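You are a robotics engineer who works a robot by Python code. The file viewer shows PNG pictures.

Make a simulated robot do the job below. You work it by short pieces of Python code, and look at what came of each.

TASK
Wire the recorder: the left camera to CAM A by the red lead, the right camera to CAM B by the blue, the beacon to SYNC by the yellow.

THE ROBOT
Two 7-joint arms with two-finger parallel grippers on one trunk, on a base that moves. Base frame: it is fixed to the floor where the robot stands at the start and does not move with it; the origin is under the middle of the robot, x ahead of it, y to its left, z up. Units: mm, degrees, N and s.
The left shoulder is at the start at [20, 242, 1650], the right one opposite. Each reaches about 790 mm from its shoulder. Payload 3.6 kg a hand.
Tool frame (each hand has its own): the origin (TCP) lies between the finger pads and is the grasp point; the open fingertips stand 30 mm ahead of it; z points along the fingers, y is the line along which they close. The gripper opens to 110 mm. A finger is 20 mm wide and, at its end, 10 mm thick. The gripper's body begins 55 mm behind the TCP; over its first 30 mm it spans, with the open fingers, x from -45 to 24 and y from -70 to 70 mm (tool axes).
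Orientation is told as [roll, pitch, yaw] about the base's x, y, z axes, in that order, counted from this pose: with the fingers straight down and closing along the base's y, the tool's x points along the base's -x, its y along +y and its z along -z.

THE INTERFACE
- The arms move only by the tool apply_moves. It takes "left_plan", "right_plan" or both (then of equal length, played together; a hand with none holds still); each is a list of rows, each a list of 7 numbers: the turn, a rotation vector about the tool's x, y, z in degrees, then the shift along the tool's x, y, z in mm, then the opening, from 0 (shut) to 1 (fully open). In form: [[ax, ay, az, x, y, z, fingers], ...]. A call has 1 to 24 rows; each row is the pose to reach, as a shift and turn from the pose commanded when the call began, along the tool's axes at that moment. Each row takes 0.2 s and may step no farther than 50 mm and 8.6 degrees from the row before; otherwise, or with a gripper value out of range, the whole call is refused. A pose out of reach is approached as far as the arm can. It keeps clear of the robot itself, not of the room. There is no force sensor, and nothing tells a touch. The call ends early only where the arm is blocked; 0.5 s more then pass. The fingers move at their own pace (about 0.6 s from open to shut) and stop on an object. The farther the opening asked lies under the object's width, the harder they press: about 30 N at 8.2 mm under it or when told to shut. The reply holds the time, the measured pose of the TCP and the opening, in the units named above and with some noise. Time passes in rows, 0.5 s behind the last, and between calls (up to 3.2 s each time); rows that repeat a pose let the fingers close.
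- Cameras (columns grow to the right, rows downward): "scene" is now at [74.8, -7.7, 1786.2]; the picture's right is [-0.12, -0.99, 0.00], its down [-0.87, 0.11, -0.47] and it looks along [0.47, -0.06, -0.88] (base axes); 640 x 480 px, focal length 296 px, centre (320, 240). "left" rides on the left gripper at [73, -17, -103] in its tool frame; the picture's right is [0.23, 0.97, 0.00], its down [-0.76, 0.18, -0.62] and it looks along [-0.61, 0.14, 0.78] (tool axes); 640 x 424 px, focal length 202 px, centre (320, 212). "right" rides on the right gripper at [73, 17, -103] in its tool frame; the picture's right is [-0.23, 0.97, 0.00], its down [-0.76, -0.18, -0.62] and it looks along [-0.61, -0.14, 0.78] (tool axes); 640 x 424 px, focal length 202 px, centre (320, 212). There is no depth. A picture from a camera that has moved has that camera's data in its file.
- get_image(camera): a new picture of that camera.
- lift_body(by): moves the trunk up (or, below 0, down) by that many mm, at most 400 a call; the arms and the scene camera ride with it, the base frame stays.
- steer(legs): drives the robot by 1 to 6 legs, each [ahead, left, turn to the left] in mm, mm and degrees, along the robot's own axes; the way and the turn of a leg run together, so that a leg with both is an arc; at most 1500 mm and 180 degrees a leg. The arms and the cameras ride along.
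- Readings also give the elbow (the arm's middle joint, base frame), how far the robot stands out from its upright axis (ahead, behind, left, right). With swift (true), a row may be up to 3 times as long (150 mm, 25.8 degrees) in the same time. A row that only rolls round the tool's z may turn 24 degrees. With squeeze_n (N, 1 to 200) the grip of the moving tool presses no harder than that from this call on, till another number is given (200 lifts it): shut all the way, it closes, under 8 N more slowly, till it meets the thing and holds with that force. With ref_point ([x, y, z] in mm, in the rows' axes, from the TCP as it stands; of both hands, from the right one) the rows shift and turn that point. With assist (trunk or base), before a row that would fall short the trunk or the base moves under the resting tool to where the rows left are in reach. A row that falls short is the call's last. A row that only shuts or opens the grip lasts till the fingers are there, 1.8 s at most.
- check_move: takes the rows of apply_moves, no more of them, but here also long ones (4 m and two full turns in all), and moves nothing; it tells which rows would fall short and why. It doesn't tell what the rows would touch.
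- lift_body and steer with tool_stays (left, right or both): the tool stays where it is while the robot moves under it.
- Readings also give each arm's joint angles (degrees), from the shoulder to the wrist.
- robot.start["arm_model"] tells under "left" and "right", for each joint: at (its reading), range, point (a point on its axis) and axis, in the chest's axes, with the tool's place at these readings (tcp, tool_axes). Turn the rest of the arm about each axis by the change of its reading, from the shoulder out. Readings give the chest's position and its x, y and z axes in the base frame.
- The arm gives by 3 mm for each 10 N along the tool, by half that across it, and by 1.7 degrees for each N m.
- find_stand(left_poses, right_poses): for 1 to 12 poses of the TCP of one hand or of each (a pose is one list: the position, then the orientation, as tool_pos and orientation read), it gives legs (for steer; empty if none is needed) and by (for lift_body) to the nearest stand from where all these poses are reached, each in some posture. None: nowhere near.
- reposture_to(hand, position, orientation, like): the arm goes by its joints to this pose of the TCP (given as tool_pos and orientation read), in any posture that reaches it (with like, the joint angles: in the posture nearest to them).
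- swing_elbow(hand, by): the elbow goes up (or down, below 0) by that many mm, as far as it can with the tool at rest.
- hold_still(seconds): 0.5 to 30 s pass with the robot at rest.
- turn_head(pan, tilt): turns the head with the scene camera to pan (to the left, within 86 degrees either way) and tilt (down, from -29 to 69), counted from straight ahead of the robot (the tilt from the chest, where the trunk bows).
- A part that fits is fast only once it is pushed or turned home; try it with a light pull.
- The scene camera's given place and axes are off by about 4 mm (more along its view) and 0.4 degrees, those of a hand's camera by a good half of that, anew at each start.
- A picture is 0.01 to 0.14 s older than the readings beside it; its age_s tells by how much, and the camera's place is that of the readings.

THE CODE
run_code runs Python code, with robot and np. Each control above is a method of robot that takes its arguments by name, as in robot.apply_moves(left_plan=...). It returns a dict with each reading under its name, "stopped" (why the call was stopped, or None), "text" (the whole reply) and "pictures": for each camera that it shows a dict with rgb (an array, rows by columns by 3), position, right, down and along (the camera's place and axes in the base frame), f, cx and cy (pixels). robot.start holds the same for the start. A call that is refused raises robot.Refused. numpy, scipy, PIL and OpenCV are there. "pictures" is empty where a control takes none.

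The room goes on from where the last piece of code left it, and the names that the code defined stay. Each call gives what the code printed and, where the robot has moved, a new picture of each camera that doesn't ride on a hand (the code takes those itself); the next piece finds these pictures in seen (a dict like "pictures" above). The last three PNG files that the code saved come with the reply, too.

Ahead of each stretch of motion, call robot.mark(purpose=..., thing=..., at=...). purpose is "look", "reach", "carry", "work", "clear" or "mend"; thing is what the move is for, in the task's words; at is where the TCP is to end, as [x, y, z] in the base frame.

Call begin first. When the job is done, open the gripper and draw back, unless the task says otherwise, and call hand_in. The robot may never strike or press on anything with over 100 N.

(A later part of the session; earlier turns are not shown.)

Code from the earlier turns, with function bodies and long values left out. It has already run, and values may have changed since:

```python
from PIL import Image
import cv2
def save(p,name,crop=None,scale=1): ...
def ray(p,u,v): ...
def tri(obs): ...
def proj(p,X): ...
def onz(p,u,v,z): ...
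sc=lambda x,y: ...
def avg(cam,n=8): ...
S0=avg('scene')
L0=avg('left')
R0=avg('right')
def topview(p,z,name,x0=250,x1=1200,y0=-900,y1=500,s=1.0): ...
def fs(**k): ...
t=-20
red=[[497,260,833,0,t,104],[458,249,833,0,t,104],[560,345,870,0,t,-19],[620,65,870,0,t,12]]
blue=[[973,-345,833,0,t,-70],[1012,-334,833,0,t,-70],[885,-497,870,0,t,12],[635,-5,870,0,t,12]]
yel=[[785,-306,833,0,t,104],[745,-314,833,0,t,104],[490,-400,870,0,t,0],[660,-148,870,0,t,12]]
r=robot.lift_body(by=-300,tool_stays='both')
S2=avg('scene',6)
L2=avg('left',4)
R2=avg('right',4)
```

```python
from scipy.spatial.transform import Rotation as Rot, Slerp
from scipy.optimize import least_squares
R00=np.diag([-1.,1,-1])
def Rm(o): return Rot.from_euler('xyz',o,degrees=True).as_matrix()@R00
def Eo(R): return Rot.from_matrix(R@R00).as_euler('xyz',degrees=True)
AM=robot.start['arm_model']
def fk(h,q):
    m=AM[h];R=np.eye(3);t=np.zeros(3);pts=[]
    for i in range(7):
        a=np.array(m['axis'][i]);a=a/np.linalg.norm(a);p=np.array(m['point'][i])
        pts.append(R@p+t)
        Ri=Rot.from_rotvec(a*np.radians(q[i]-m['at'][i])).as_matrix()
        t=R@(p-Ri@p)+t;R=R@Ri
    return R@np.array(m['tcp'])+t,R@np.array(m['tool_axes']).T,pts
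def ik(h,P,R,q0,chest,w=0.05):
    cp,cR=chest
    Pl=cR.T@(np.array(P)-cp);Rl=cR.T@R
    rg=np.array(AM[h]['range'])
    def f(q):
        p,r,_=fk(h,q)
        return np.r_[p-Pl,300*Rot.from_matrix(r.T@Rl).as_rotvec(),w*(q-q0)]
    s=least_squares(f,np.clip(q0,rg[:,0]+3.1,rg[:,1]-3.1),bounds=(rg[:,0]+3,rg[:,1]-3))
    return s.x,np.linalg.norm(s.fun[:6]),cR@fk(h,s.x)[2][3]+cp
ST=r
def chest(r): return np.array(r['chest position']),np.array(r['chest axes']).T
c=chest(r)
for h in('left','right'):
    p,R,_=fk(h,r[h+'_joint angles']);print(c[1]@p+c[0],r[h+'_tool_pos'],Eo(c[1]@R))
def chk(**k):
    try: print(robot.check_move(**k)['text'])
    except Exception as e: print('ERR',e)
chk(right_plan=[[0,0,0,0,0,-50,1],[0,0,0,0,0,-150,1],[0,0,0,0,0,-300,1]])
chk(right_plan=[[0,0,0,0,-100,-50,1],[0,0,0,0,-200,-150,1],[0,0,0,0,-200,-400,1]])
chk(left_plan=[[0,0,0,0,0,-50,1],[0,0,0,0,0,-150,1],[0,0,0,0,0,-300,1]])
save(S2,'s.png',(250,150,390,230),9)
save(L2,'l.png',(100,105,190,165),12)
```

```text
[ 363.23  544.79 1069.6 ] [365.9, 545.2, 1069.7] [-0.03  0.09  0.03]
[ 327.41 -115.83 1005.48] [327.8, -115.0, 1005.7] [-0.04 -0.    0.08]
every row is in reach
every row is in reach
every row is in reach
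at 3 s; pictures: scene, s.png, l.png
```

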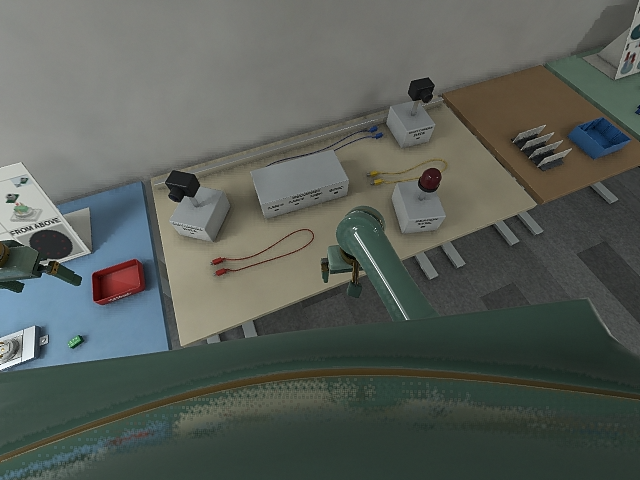

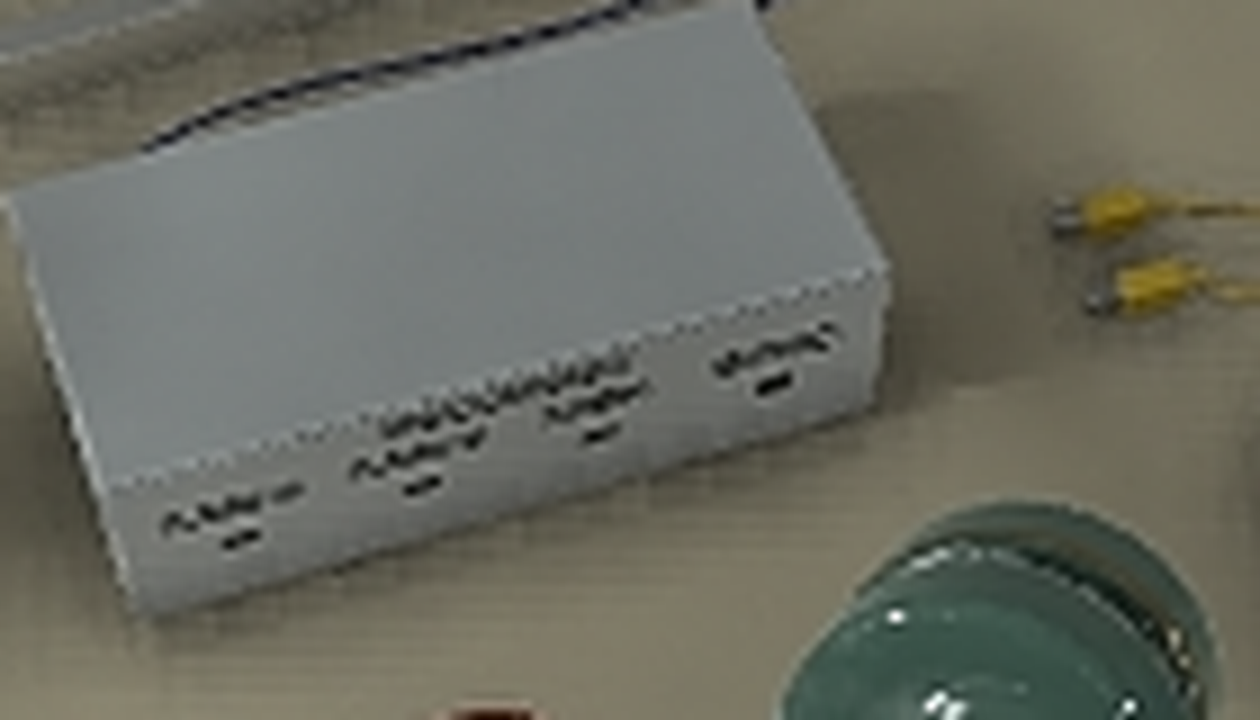

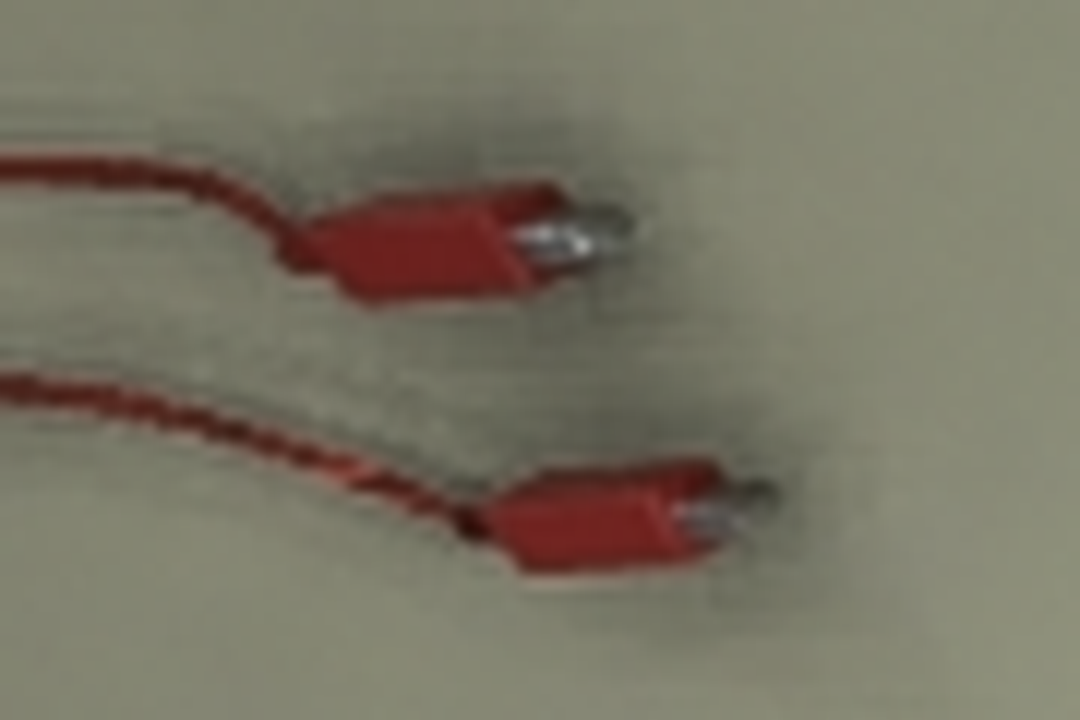

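```python
s2=lambda x,y:(S2,x/2,y/2)
print('dome',tri([sc(1067,458),s2(861,357)]))
print('lcam head corner',tri([sc(163,431),s2(346,341)]),tri([sc(240,440),s2(390,348)]))
print('lcam lens',tri([sc(170,527),s2(348,393),(R0,1215/2,470/2)]))
print('lpole',tri([sc(240,547),s2(392,410),(R0,1067/2,437/2),(R2,1186/2,534/2)]))
print('rcam lens',tri([sc(1066,155),s2(856,195)]))
print('rec',tri([sc(468,541),(L0,224/2,363/2),(L2,110/2,435/2)]),tri([sc(484,588),(L0,273/2,336/2),(L2,187/2,389/2)]))
print('red',tri([(L0,375/2,255/2),(L2,302/2,296/2),(R0,1018/2,282/2),(R2,1137/2,338/2)]),tri([(L0,357/2,217/2),(L2,273/2,251/2),(R0,1018/2,248/2),(R2,1145/2,295/2)]))
for z in (0,100,200,300,400): print(z,onz(R2,620/2,62/2,z),onz(R0,630/2,68/2,z))
def mkchest(x,y,hd,z): return np.array([x,y,z]),Rot.from_euler('z',hd,degrees=True).as_matrix()
def sim(h,poses,ch,q0):
    q=np.array(q0);P0=None
    for P in poses:
        if P0 is None: steps=[P]
        else: steps=[np.array(P0)+(np.array(P)-P0)*s for s in np.linspace(0,1,7)[1:]]
        for Q in steps: q,e,el=ik(h,Q[:3],Rm(Q[3:]),q,ch)
        print(np.round(P),'q',np.round(q),'err %.1f'%e,'elb',np.round(el));P0=np.array(P,float)
for ch in [mkchest(160,-104,14,1220),mkchest(120,-60,14,1220),mkchest(100,0,0,1220)]:
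    print(ch[0]);p=ch[1]@np.array([365,545,0])+ch[0]
    sim('left',[[p[0],p[1],1070,0,0,Eo(ch[1]@R00)[2]],red[0],red[2],red[1],red[3]],ch,r['left_joint angles'])
```

```text
dome (array([ 581.38, -383.02, 1006.61]), [0.4, 0.4])
lcam head corner (array([ 687.32,  331.35, 1019.58]), [0.2, 0.2]) (array([688.67, 278.88, 996.35]), [0.3, 0.3])
lcam lens (array([620.51, 335.16, 984.34]), [1.6, 2.8, 1.5])
lpole (array([664.56, 314.11, 880.91]), [3.8, 2.2, 2.1, 3.0])
rcam lens (array([ 901.68, -468.42, 1021.62]), [0.0, 0.0])
rec (array([634.16, 111.08, 889.03]), [1.9, 0.9, 1.8]) (array([636.13, 109.91, 808.52]), [2.7, 3.2, 1.0])
red (array([496.19, 258.25, 807.73]), [3.3, 1.6, 2.4, 2.5]) (array([457.75, 245.79, 808.22]), [3.3, 2.4, 2.1, 3.4])
0 [ 186.03 -123.3     0.  ] [ 193.89 -109.08    0.  ]
100 [ 192.46 -121.06  100.  ] [ 198.98 -108.35  100.  ]
200 [ 198.89 -118.82  200.  ] [ 204.06 -107.63  200.  ]
300 [ 205.32 -116.58  300.  ] [ 209.15 -106.9   300.  ]
400 [ 211.75 -114.34  400.  ] [ 214.23 -106.18  400.  ]
[ 160 -104 1220]
[ 382.  513. 1070.    0.    0.   14.] q [  38.   78.  -20.   91.  133. -138.   58.] err 0.2 elb [ 113.  445. 1177.]
[497 260 833   0 -20 104] q [  20.   12.  -19.   95.   64. -155.  169.] err 0.1 elb [233. 221. 941.]
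[560 345 870   0 -20 -19] q [ 30.  42. -27.  87.  83. -95.  13.] err 0.0 elb [ 210.  363. 1025.]
[458 249 833   0 -20 104] q [  10.   -2.   -5.  105.   41. -153.  149.] err 0.0 elb [203. 142. 918.]
[620  65 870   0 -20  12] q [  36.    5.  -44.   87.   54. -116.   81.] err 0.0 elb [313. 192. 980.]
[ 120  -60 1220]
[ 342.  557. 1070.    0.    0.   14.] q [  38.   78.  -20.   91.  133. -138.   58.] err 0.2 elb [  73.  489. 1177.]
[497 260 833   0 -20 104] q [  26.    5.  -22.   86.   58. -152.  169.] err 0.1 elb [232. 234. 951.]
[560 345 870   0 -20 -19] q [ 37.  36. -34.  83.  79. -95.  18.] err 0.0 elb [ 211.  386. 1025.]
[458 249 833   0 -20 104] q [  15.   -7.   -9.   96.   37. -151.  153.] err 0.0 elb [197. 165. 930.]
[620  65 870   0 -20  12] q [  43.   -3.  -48.   71.   50. -108.   79.] err 0.0 elb [ 310.  198. 1008.]
[ 100    0 1220]
[ 465.  545. 1070.    0.    0.    0.] q [  38.   78.  -20.   91.  133. -138.   58.] err 0.2 elb [ 187.  544. 1177.]
[497 260 833   0 -20 104] q [  16.   -4.   -4.   95.   46. -159.  169.] err 0.0 elb [236. 218. 930.]
[560 345 870   0 -20 -19] q [  19.   41.  -17.   99.   76. -100.   31.] err 0.0 elb [ 223.  442. 1003.]
[458 249 833   0 -20 104] q [   9.  -14.    2.  104.   25. -151.  152.] err 0.0 elb [198. 165. 927.]
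[620  65 870   0 -20  12] q [  38.   -1.  -37.   77.   46. -116.   86.] err 0.0 elb [329. 220. 988.]
at 3 s; pictures: none, as the robot has not moved
```

```python
topview(R0,200,'t.png',-100,700,-600,500,1.0)
def T2W(d,l): return np.array([.970*d-.243*l,.243*d+.970*l])
for d,l,hd,z in [(130,-240,20,1250),(130,-240,14,1250),(130,-200,25,1270)]:
    xy=T2W(d,l);ch=mkchest(xy[0],xy[1],hd,z)
    print(ch[0],hd);p=ch[1]@np.array([365,545,0])+ch[0]
    sim('left',[[p[0],p[1],1070,0,0,hd],red[0],red[2],red[1],red[3]],ch,r['left_joint angles'])
for d,l,hd,z in [(170,-560,65,1170),(170,-640,75,1200),(170,-500,60,1150)]:
    xy=T2W(d,l);ch=mkchest(xy[0],xy[1],hd,z)
    print(ch[0],hd);p=ch[1]@np.array([300,-280,0])+ch[0]
    sim('right',[[p[0],p[1],1070,0,0,hd],blue[0],blue[2],blue[1],blue[3]],ch,r['right_joint angles'])
for d,l,hd,z in [(170,-560,-40,1170),(170,-640,-45,1200),(170,-500,-35,1150)]:
    xy=T2W(d,l);ch=mkchest(xy[0],xy[1],hd,z)
    print(ch[0],hd);p=ch[1]@np.array([300,280,0])+ch[0]
    sim('left',[[p[0],p[1],1070,0,0,hd],blue[0],blue[2],blue[1],blue[3]],ch,r['left_joint angles'])
```

```text
[ 184.42 -201.21 1250.  ] 20
[ 341.  436. 1070.    0.    0.   20.] q [  29.   77.  -16.   92.  126. -132.   53.] err 0.1 elb [  77.  338. 1194.]
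[497 260 833   0 -20 104] q [  31.   30.  -39.   83.   66. -124.  154.] err 0.0 elb [ 224.  221. 1023.]
[560 345 870   0 -20 -19] q [ 42.  42. -39.  63.  89. -82. -11.] err 0.0 elb [ 226.  276. 1084.]
[458 249 833   0 -20 104] q [  19.   26.  -25.   94.   61. -133.  153.] err 0.0 elb [185. 192. 989.]
[620  65 870   0 -20  12] q [  40.   17.  -53.   85.   59. -100.   71.] err 0.0 elb [ 293.  170. 1028.]
[ 184.42 -201.21 1250.  ] 14
[ 407.  416. 1070.    0.    0.   14.] q [  29.   77.  -16.   92.  126. -132.   53.] err 0.1 elb [ 133.  346. 1194.]
[497 260 833   0 -20 104] q [  25.   38.  -35.   90.   69. -124.  159.] err 0.0 elb [ 227.  241. 1027.]
[560 345 870   0 -20 -19] q [ 33.  51. -34.  71.  91. -80.  -8.] err 0.0 elb [ 221.  295. 1088.]
[458 249 833   0 -20 104] q [  13.   35.  -23.  100.   67. -132.  160.] err 0.0 elb [ 187.  223. 1001.]
[620  65 870   0 -20  12] q [  36.   24.  -50.   92.   60. -102.   76.] err 0.0 elb [ 303.  189. 1025.]
[ 174.7  -162.41 1270.  ] 25
[ 275.  486. 1070.    0.    0.   25.] q [  24.   75.  -13.   92.  123. -128.   51.] err 0.1 elb [  19.  363. 1204.]
[497 260 833   0 -20 104] q [  34.   19.  -43.   75.   58. -121.  151.] err 0.0 elb [ 225.  217. 1031.]
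[560 345 870   0 -20 -19] q [ 47.  32. -47.  58.  85. -79. -10.] err 0.1 elb [ 224.  289. 1097.]
[458 249 833   0 -20 104] q [  21.   14.  -27.   86.   48. -130.  147.] err 0.0 elb [185. 177. 994.]
[620  65 870   0 -20  12] q [ 42.   5. -58.  73.  53. -94.  67.] err 0.0 elb [ 289.  163. 1049.]
[ 300.98 -501.89 1170.  ] 65
[ 682. -348. 1070.    0.    0.   65.] q [  85.  -20.   65.  127.  -30. -161.  -37.] err 130.3 elb [ 582. -278. 1155.]
[ 973 -345  833    0  -20  -70] q [  51.    5.   53.   63.  -16. -120.  124.] err 0.1 elb [ 679. -380.  988.]
[ 885 -497  870    0  -20   12] q [  20.   -3.   60.  126.   41. -146.   40.] err 0.0 elb [ 587. -478.  882.]
[1012 -334  833    0  -20  -70] q [  56.   15.   47.   43.  -12. -115.  130.] err 0.1 elb [ 729. -398. 1020.]
[635  -5 870   0 -20  12] q [  56.  -20.   -4.   41.   11. -113.  106.] err 0.0 elb [ 539. -306. 1031.]
[ 320.42 -579.49 1200.  ] 75
[ 669. -362. 1070.    0.    0.   75.] q [  16.  -20.   15.  135.   32. -161.   30.] err 175.4 elb [ 492. -490.  924.]
[ 973 -345  833    0  -20  -70] q [  50.    8.   60.   59.  -21. -115.  128.] err 0.1 elb [ 688. -405. 1016.]
[ 885 -497  870    0  -20   12] q [  14.   -6.   61.  126.   34. -135.   43.] err 0.0 elb [ 573. -532.  901.]
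[1012 -334  833    0  -20  -70] q [  54.   19.   53.   38.  -16. -111.  134.] err 0.1 elb [ 744. -422. 1047.]
[635  -5 870   0 -20  12] q [ 70. -15.  20.  11. -18. -89. 104.] err 17.7 elb [ 566. -320. 1123.]
[ 286.4  -443.69 1150.  ] 60
[ 679. -324. 1070.    0.    0.   60.] q [  88.  -20.   63.  126.  -33. -161.  -37.] err 129.4 elb [ 586. -245. 1150.]
[ 973 -345  833    0  -20  -70] q [  52.    4.   53.   66.  -16. -122.  118.] err 0.1 elb [ 672. -350.  972.]
[ 885 -497  870    0  -20   12] q [  28.   -1.   65.  124.   42. -151.   32.] err 0.0 elb [ 603. -424.  879.]
[1012 -334  833    0  -20  -70] q [  56.   14.   47.   47.  -12. -117.  124.] err 0.1 elb [ 717. -370. 1002.]
[635  -5 870   0 -20  12] q [  46.  -20.  -11.   63.   22. -129.  108.] err 0.0 elb [ 524. -293.  969.]
[ 300.98 -501.89 1170.  ] -40
[ 711. -480. 1070.    0.    0.  -40.] q [  82.   67.  -61.  132.  156. -138.  119.] err 0.2 elb [ 761. -212. 1164.]
[ 973 -345  833    0  -20  -70] q [ 41.  78. -60.  77. 115. -63. -22.] err 0.0 elb [ 717. -145. 1112.]
[ 885 -497  870    0  -20   12] q [  54.   60.  -67.  105.   85. -107.  129.] err 0.0 elb [ 753. -230. 1076.]
[1012 -334  833    0  -20  -70] q [ 42.  71. -54.  62. 117. -72. -29.] err 0.1 elb [ 730. -172. 1090.]
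[635  -5 870   0 -20  12] q [  16.  127. -121.  121.   95.   31.   15.] err 0.0 elb [ 595.  -89. 1328.]
[ 320.42 -579.49 1200.  ] -45
[ 731. -594. 1070.    0.    0.  -45.] q [  72.   67.  -57.  134.  148. -136.  117.] err 0.2 elb [ 802. -327. 1172.]
[ 973 -345  833    0  -20  -70] q [ 52.  92. -92.  78. 136. -44. -49.] err 0.1 elb [ 735. -210. 1189.]
[ 885 -497  870    0  -20   12] q [ 57.  82. -84. 117.  76. -85. 127.] err 0.0 elb [ 764. -251. 1163.]
[1012 -334  833    0  -20  -70] q [ 51.  86. -90.  63. 144. -53. -54.] err 0.1 elb [ 751. -231. 1170.]
[635  -5 870   0 -20  12] q [  61.  144. -140.   98.  161.  -12.  -51.] err 18.6 elb [ 488. -125. 1296.]
[ 286.4  -443.69 1150.  ] -35
[ 693. -386. 1070.    0.    0.  -35.] q [  88.   67.  -64.  131.  160. -140.  121.] err 0.2 elb [ 721. -116. 1159.]
[ 973 -345  833    0  -20  -70] q [ 43.  56. -39.  68. 101. -86. -11.] err 0.0 elb [ 703. -135. 1029.]
[ 885 -497  870    0  -20   12] q [  54.   38.  -55.   89.   84. -122.  125.] err 0.0 elb [ 722. -241. 1013.]
[1012 -334  833    0  -20  -70] q [ 50.  49. -36.  51.  99. -90. -20.] err 0.1 elb [ 718. -175. 1029.]
[635  -5 870   0 -20  12] q [  50.  142. -112.  134.   54.  -25.   73.] err 0.0 elb [ 414.   23. 1288.]
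at 3 s; pictures: t.png
```

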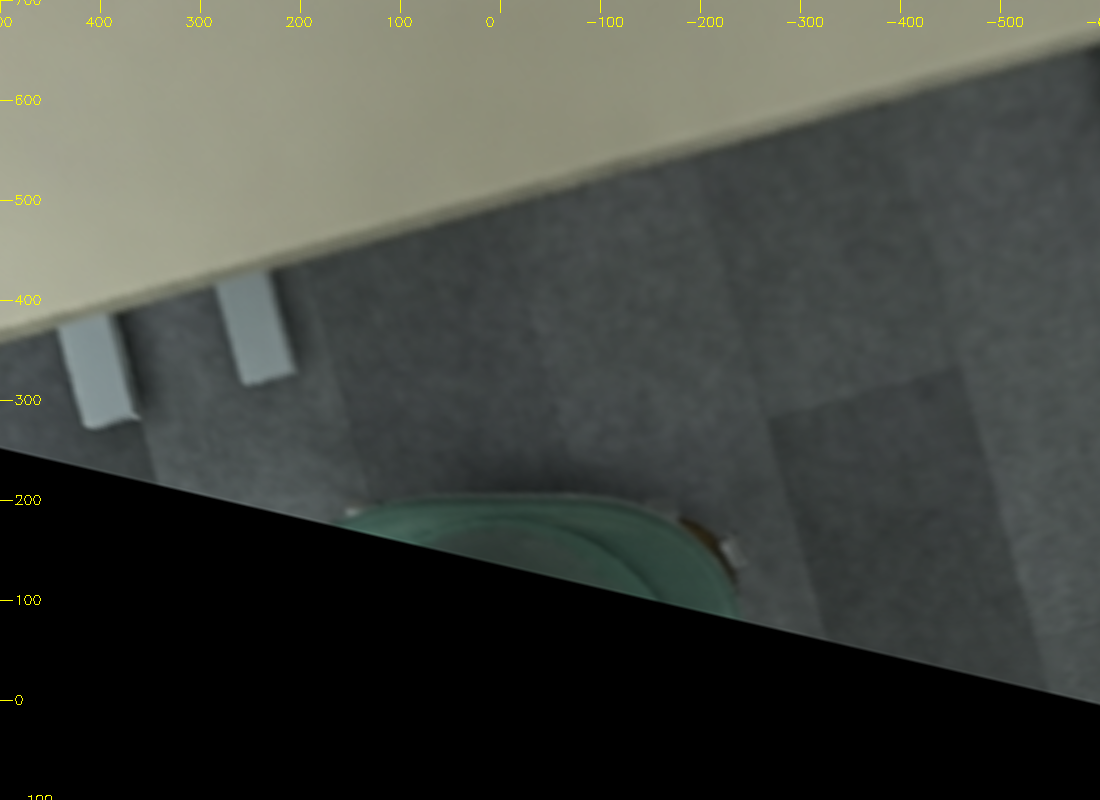

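```python
robot.mark(purpose='reach',thing='red lead',at=[341,436,1070])
r=robot.steer(legs=[[147,-231,20]]);print(r['text'])
S3=avg('scene',4);L3=avg('left',4);R3=avg('right',4)
r=robot.swing_elbow(hand='right',by=60);print(r['text'])
r=robot.lift_body(by=-260,tool_stays='both');print(r['text'])
S4=avg('scene',6);L4=avg('left',4);R4=avg('right',4)
save(S4,'s.png',None,2);save(L4,'l.png',None,2);save(R4,'r.png',None,2)
```

```text
t: 5.5
left_tool_pos: [333.5, 434.0, 1069.3]
left_orientation: [0.0, 0.0, 20.3]
left_finger_gap: 109.8
left_joint angles: [10.8, 42.1, 2.3, 69.9, 73.9, -105.3, 18.3]
left_elbow: [113.8, 250.6, 1298.2]
right_tool_pos: [526.1, -197.7, 1006.0]
right_orientation: [0.0, 0.0, 20.2]
right_finger_gap: 110.0
right_joint angles: [3.1, 0.6, -24.1, 90.9, 39.5, -114.2, 61.8]
right_elbow: [320.0, -398.5, 1210.6]
trunk travel left (down, up): [-632.0, 131.0]
robot x, y, heading: [182.7, -202.2, 20.1]
stands out: [414.0, 326.0, 616.0, 300.0]
chest position: [180.5, -200.9, 1518.1]
chest axes: [[0.9383, 0.3459, -0.0032], [-0.3459, 0.9383, -0.0014], [0.0025, 0.0024, 1.0]]
head pan, tilt: [-7.1, 61.7]
t: 7.1
left_tool_pos: [333.7, 435.2, 1069.2]
left_orientation: [-0.1, 0.1, 20.1]
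left_finger_gap: 109.8
left_joint angles: [10.9, 42.0, 2.3, 69.8, 73.9, -105.3, 18.2]
left_elbow: [110.6, 252.0, 1297.1]
right_tool_pos: [528.8, -198.6, 1005.0]
right_orientation: [0.0, 0.0, 20.2]
right_finger_gap: 110.0
right_joint angles: [28.7, 25.0, -68.7, 90.9, 65.3, -97.0, 89.1]
right_elbow: [463.1, -472.1, 1266.8]
trunk travel left (down, up): [-632.0, 131.0]
robot x, y, heading: [182.4, -202.0, 20.1]
stands out: [415.0, 326.0, 614.0, 422.0]
chest position: [182.3, -201.8, 1517.7]
chest axes: [[0.9385, 0.3453, -0.0042], [-0.3453, 0.9385, -0.0003], [0.0039, 0.0017, 1.0]]
head pan, tilt: [-7.1, 61.7]
t: 11.6
left_tool_pos: [334.2, 435.4, 1069.4]
left_orientation: [-0.1, 0.1, 20.1]
left_finger_gap: 109.8
left_joint angles: [7.5, 75.9, 11.6, 99.0, 127.5, -134.0, 55.9]
left_elbow: [70.2, 336.9, 1190.0]
right_tool_pos: [527.9, -197.1, 1006.3]
right_orientation: [0.1, 0.0, 20.2]
right_finger_gap: 110.0
right_joint angles: [65.2, 34.4, -71.6, 129.6, 120.4, -133.7, 138.0]
right_elbow: [591.7, -469.8, 1130.4]
trunk travel left (down, up): [-372.0, 391.0]
robot x, y, heading: [182.4, -202.0, 20.1]
stands out: [424.0, 326.0, 618.0, 463.0]
chest position: [212.2, -191.8, 1258.8]
chest axes: [[0.9346, 0.3439, -0.0913], [-0.3454, 0.9385, -0.0002], [0.0856, 0.0317, 0.9958]]
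head pan, tilt: [-7.1, 61.7]
at 12 s; pictures: scene, s.png, l.png, r.png
```

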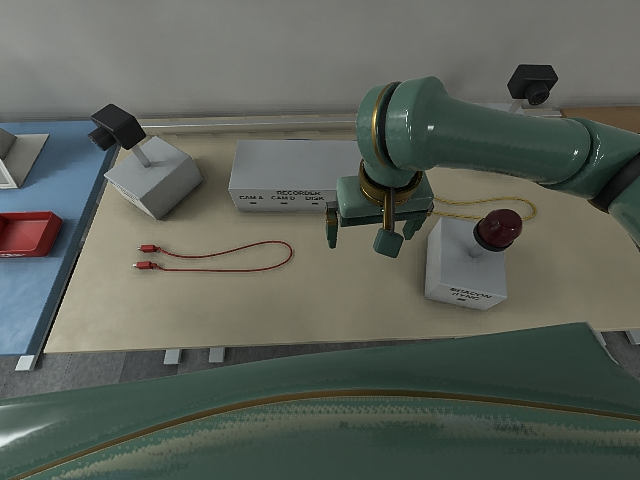

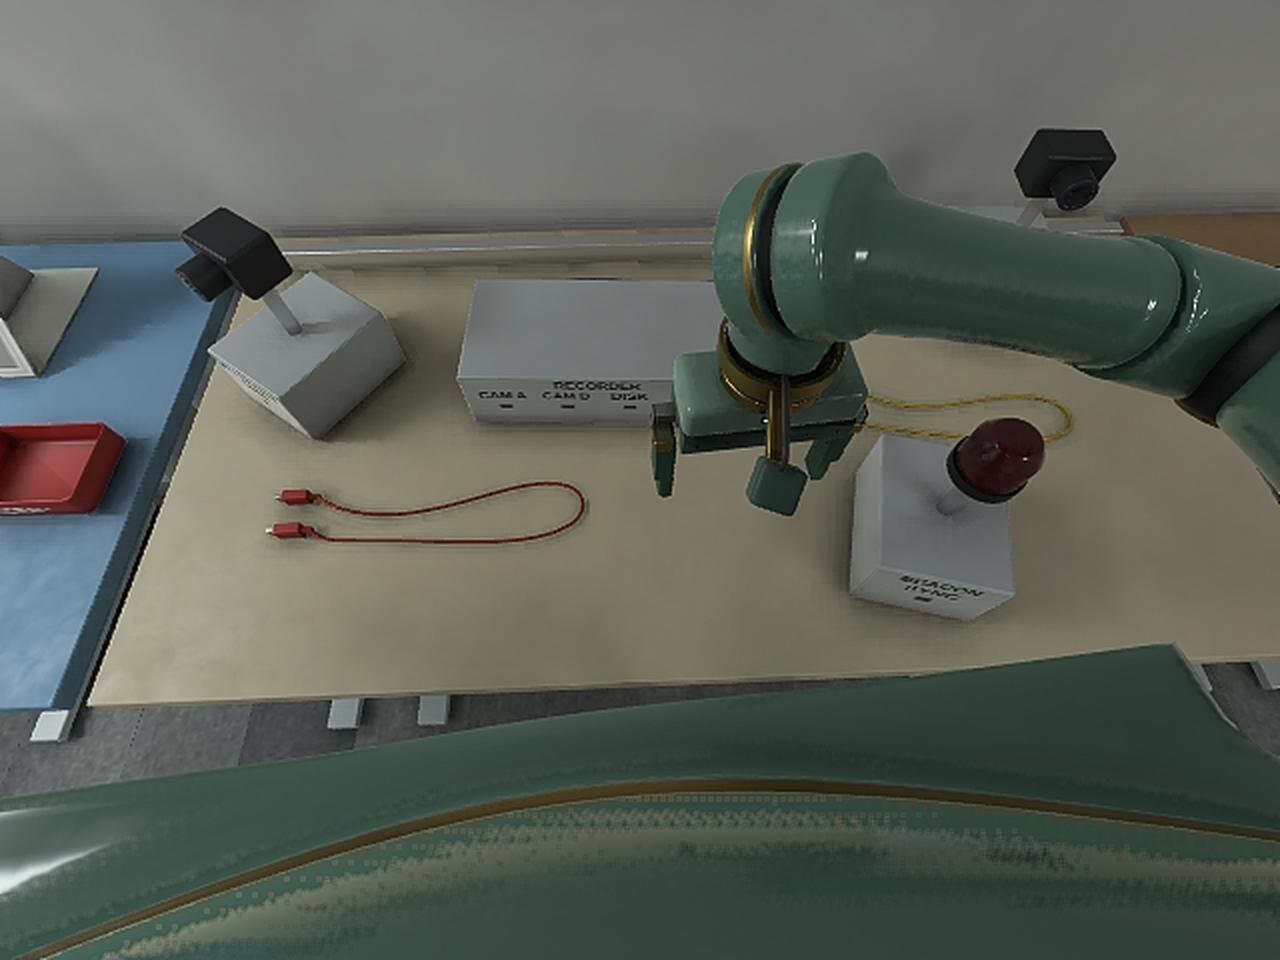

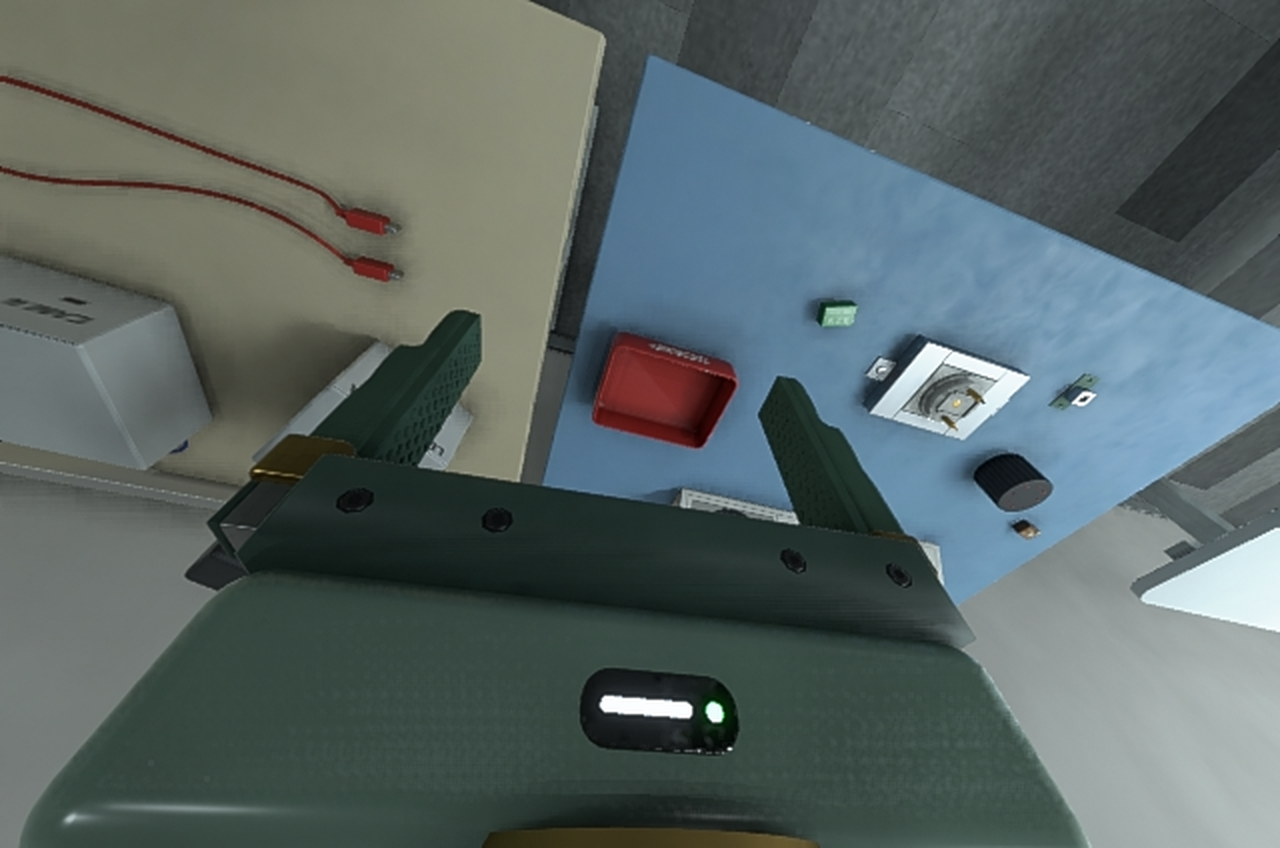

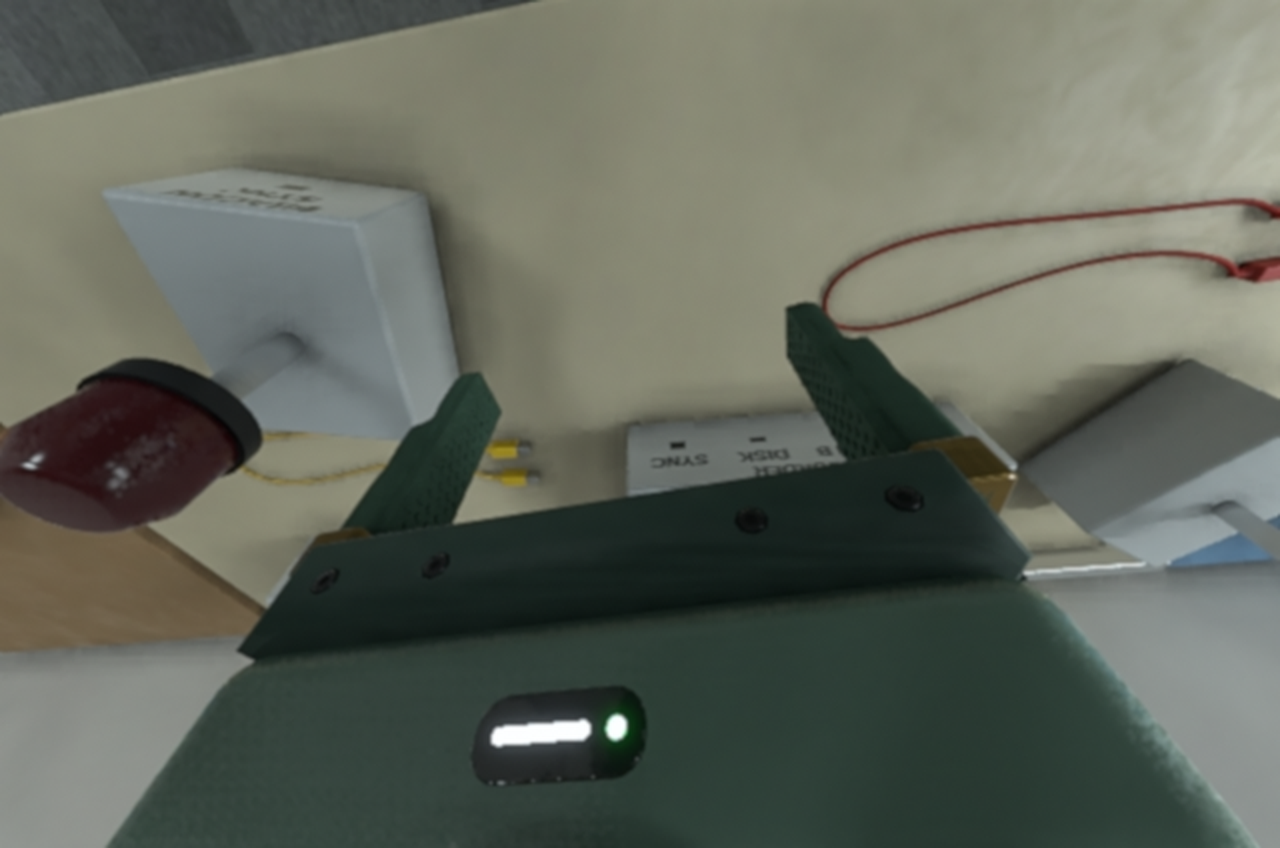

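```python
topview(L4,810,'t.png',430,530,190,310,9)
topview(S4,810,'t2.png',430,530,190,310,9)
CUR={}
def upd(r):
    global ST
    ST=r
    for h in('left','right'):
        CUR[h]=(np.array(r[h+'_tool_pos'],float),Rm(r[h+'_orientation']))
upd(r)
GR={'left':1.0,'right':1.0}
from scipy.interpolate import CubicSpline, PchipInterpolator
def mkrows(h,wps,g=None,n=None,vmax=40,wmax=8.0,ease=True,start=None,gspan=(0,1)):
    # wps: list of (pos, euler) ; smooth path through them
    P0,Ra=start if start is not None else CUR[h]
    e0=Eo(Ra);Ps=[P0]+[np.array(w[0],float) for w in wps];Es=[e0]+[np.array(w[1],float) for w in wps]
    Es[0][2]+=360*np.round((Es[1][2]-Es[0][2])/360)
    Ps=np.array(Ps);Es=np.array(Es)
    seg=np.maximum(np.linalg.norm(np.diff(Ps,axis=0),axis=1)/vmax,np.linalg.norm(np.diff(Es,axis=0),axis=1)/wmax)+1e-6
    s=np.r_[0,np.cumsum(seg)]
    fP=PchipInterpolator(s,Ps);fE=PchipInterpolator(s,Es)
    ss=np.linspace(0,s[-1],400);pp=fP(ss);ee=fE(ss)
    c=np.r_[0,np.cumsum(np.maximum(np.linalg.norm(np.diff(pp,axis=0),axis=1)/vmax,np.linalg.norm(np.diff(ee,axis=0),axis=1)/wmax)+1e-9)]
    if n is None: n=int(np.ceil(c[-1]+(1.5 if ease else 0)))
    n=max(n,1)
    w=np.ones(n)
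    if ease and n>=4: w[0]=w[-1]=.4;w[1]=w[-2]=.85
    u=np.cumsum(w)/w.sum()
    g0=GR[h];g=g0 if g is None else g
    rows=[]
    for k,x in enumerate(u):
        si=np.interp(x*c[-1],c,ss)
        P=fP(si);R=Rm(fE(si))
        a=np.clip(((k+1)/n-gspan[0])/(gspan[1]-gspan[0]),0,1)
        rows.append([float(v) for v in np.r_[Rot.from_matrix(Ra.T@R).as_rotvec(degrees=True),Ra.T@(P-P0),g0+(g-g0)*a]])
    return rows
def brief(r,h):
    print('t',r['t'],h,r[h+'_tool_pos'],r[h+'_orientation'],'gap',r[h+'_finger_gap'],'q',r[h+'_joint angles'],'elb',r[h+'_elbow'],'chest',r['chest position'],'stopped',r['stopped'])
    for l in r['text'].split('\n'):
        if 'reach' in l or 'block' in l or 'short' in l or 'stop' in l: print('!!',l)
def go(h,wps,g=None,kw={},**k):
    rows=mkrows(h,wps,g,**k)
    r=robot.apply_moves(**{h+'_plan':rows},**kw)
    GR[h]=rows[-1][6];upd(r);brief(r,h);return r
rows=mkrows('left',[([505,225,915],[0,-20,104])],g=.35);print(len(rows))
chk(left_plan=rows)
rows=mkrows('left',[([505,225,915],[0,-20,104]),([497,250,835],[0,-20,104])],g=.35);print(len(rows))
chk(left_plan=rows)
save(S4,'s.png',(220,170,340,220),10)
```

```text
13
every row is in reach
16
every row is in reach
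at 12 s; pictures: scene, t.png, t2.png, s.png
```

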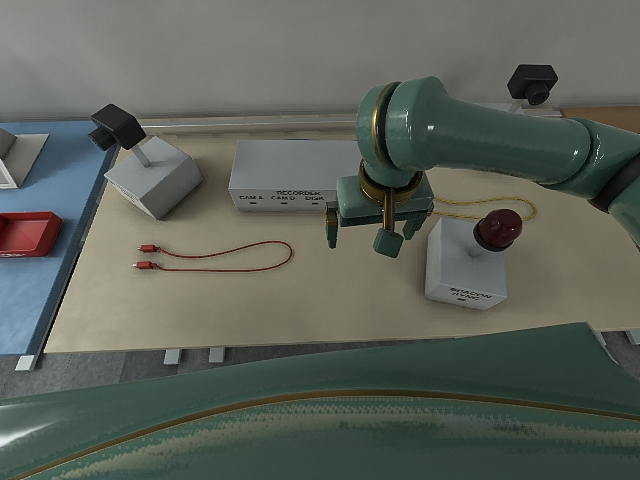

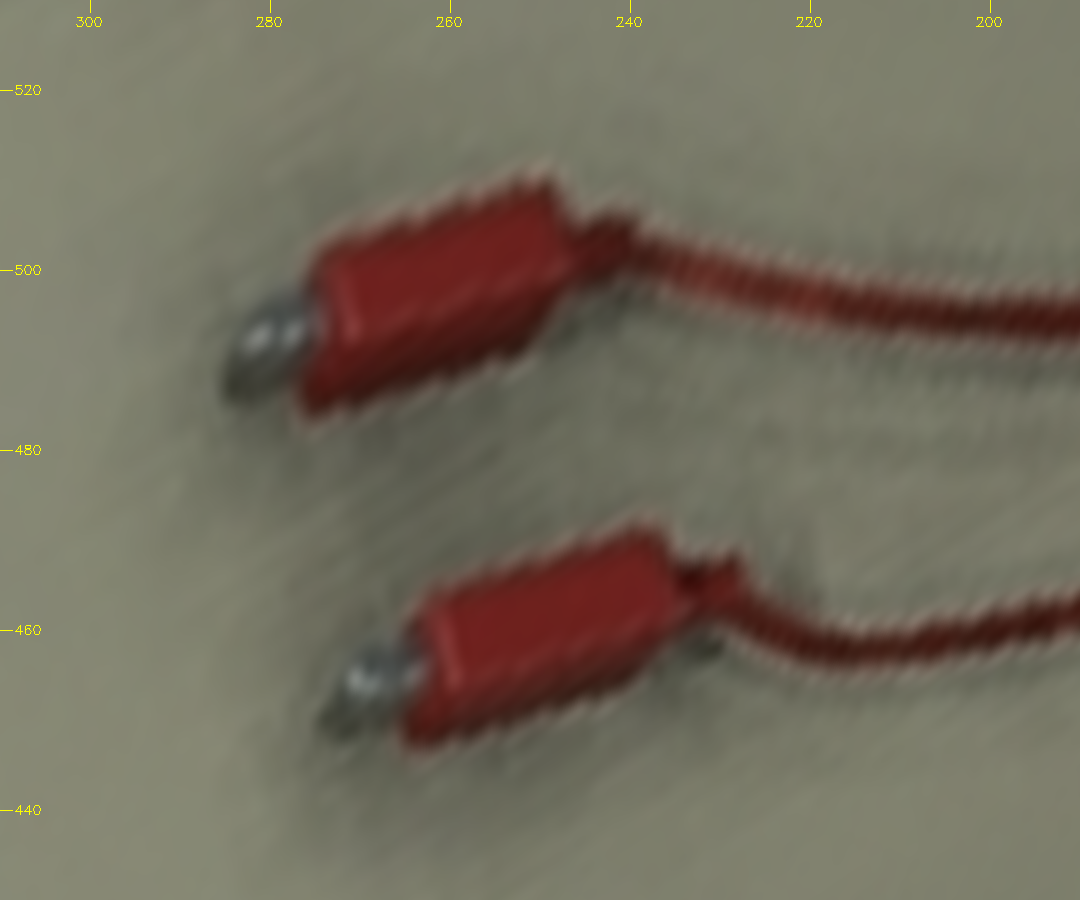

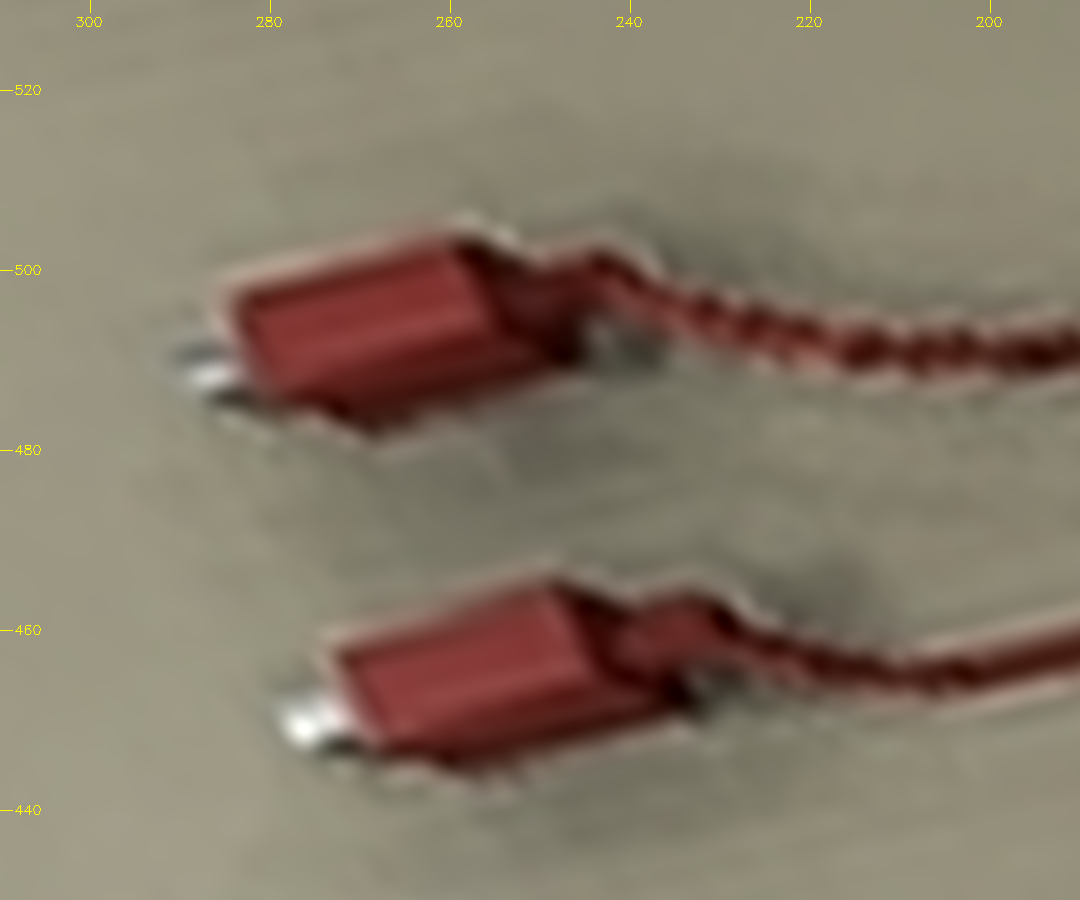

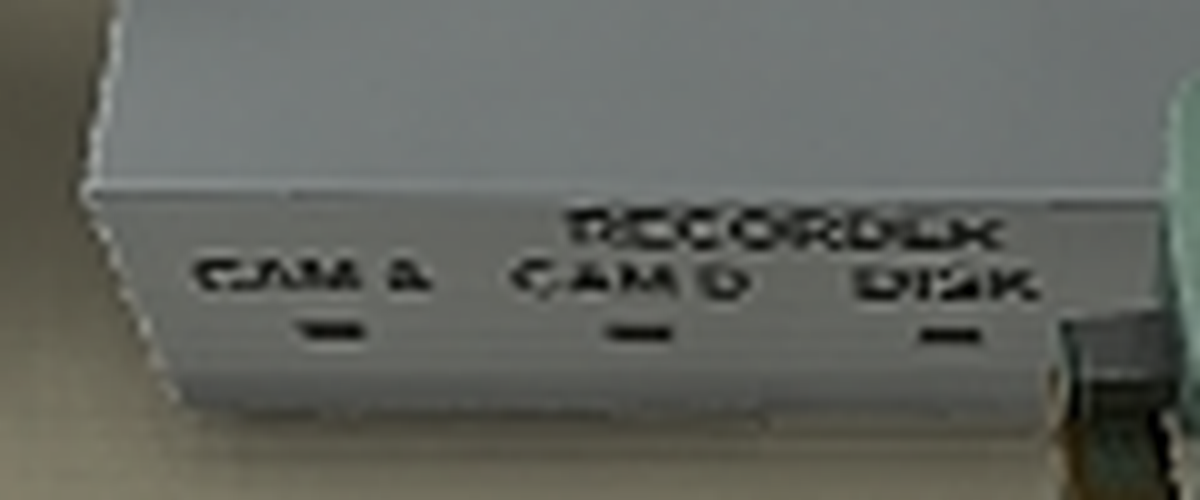

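```python
robot.mark(purpose='reach',thing='red lead, first plug',at=[500,251,833])
r=go('left',[([506,232,895],[0,-20,107])],g=.33)
L5=avg('left',8)
save(L5,'l.png',None,2)
u,v=proj(L5,[480,258,808]).astype(int)
save(L5,'l2.png',(u-60,v-45,u+60,v+45),10)
```

```text
t 14.9 left [507.0, 230.2, 895.3] [0.1, -20.1, 107.3] gap 36.0 q [27.7, 17.1, -19.5, 97.3, 76.0, -162.4, 173.3] elb [251.8, 170.2, 988.9] chest [210.9, -192.3, 1257.9] stopped None
at 15 s; pictures: scene, l.png, l2.png
```

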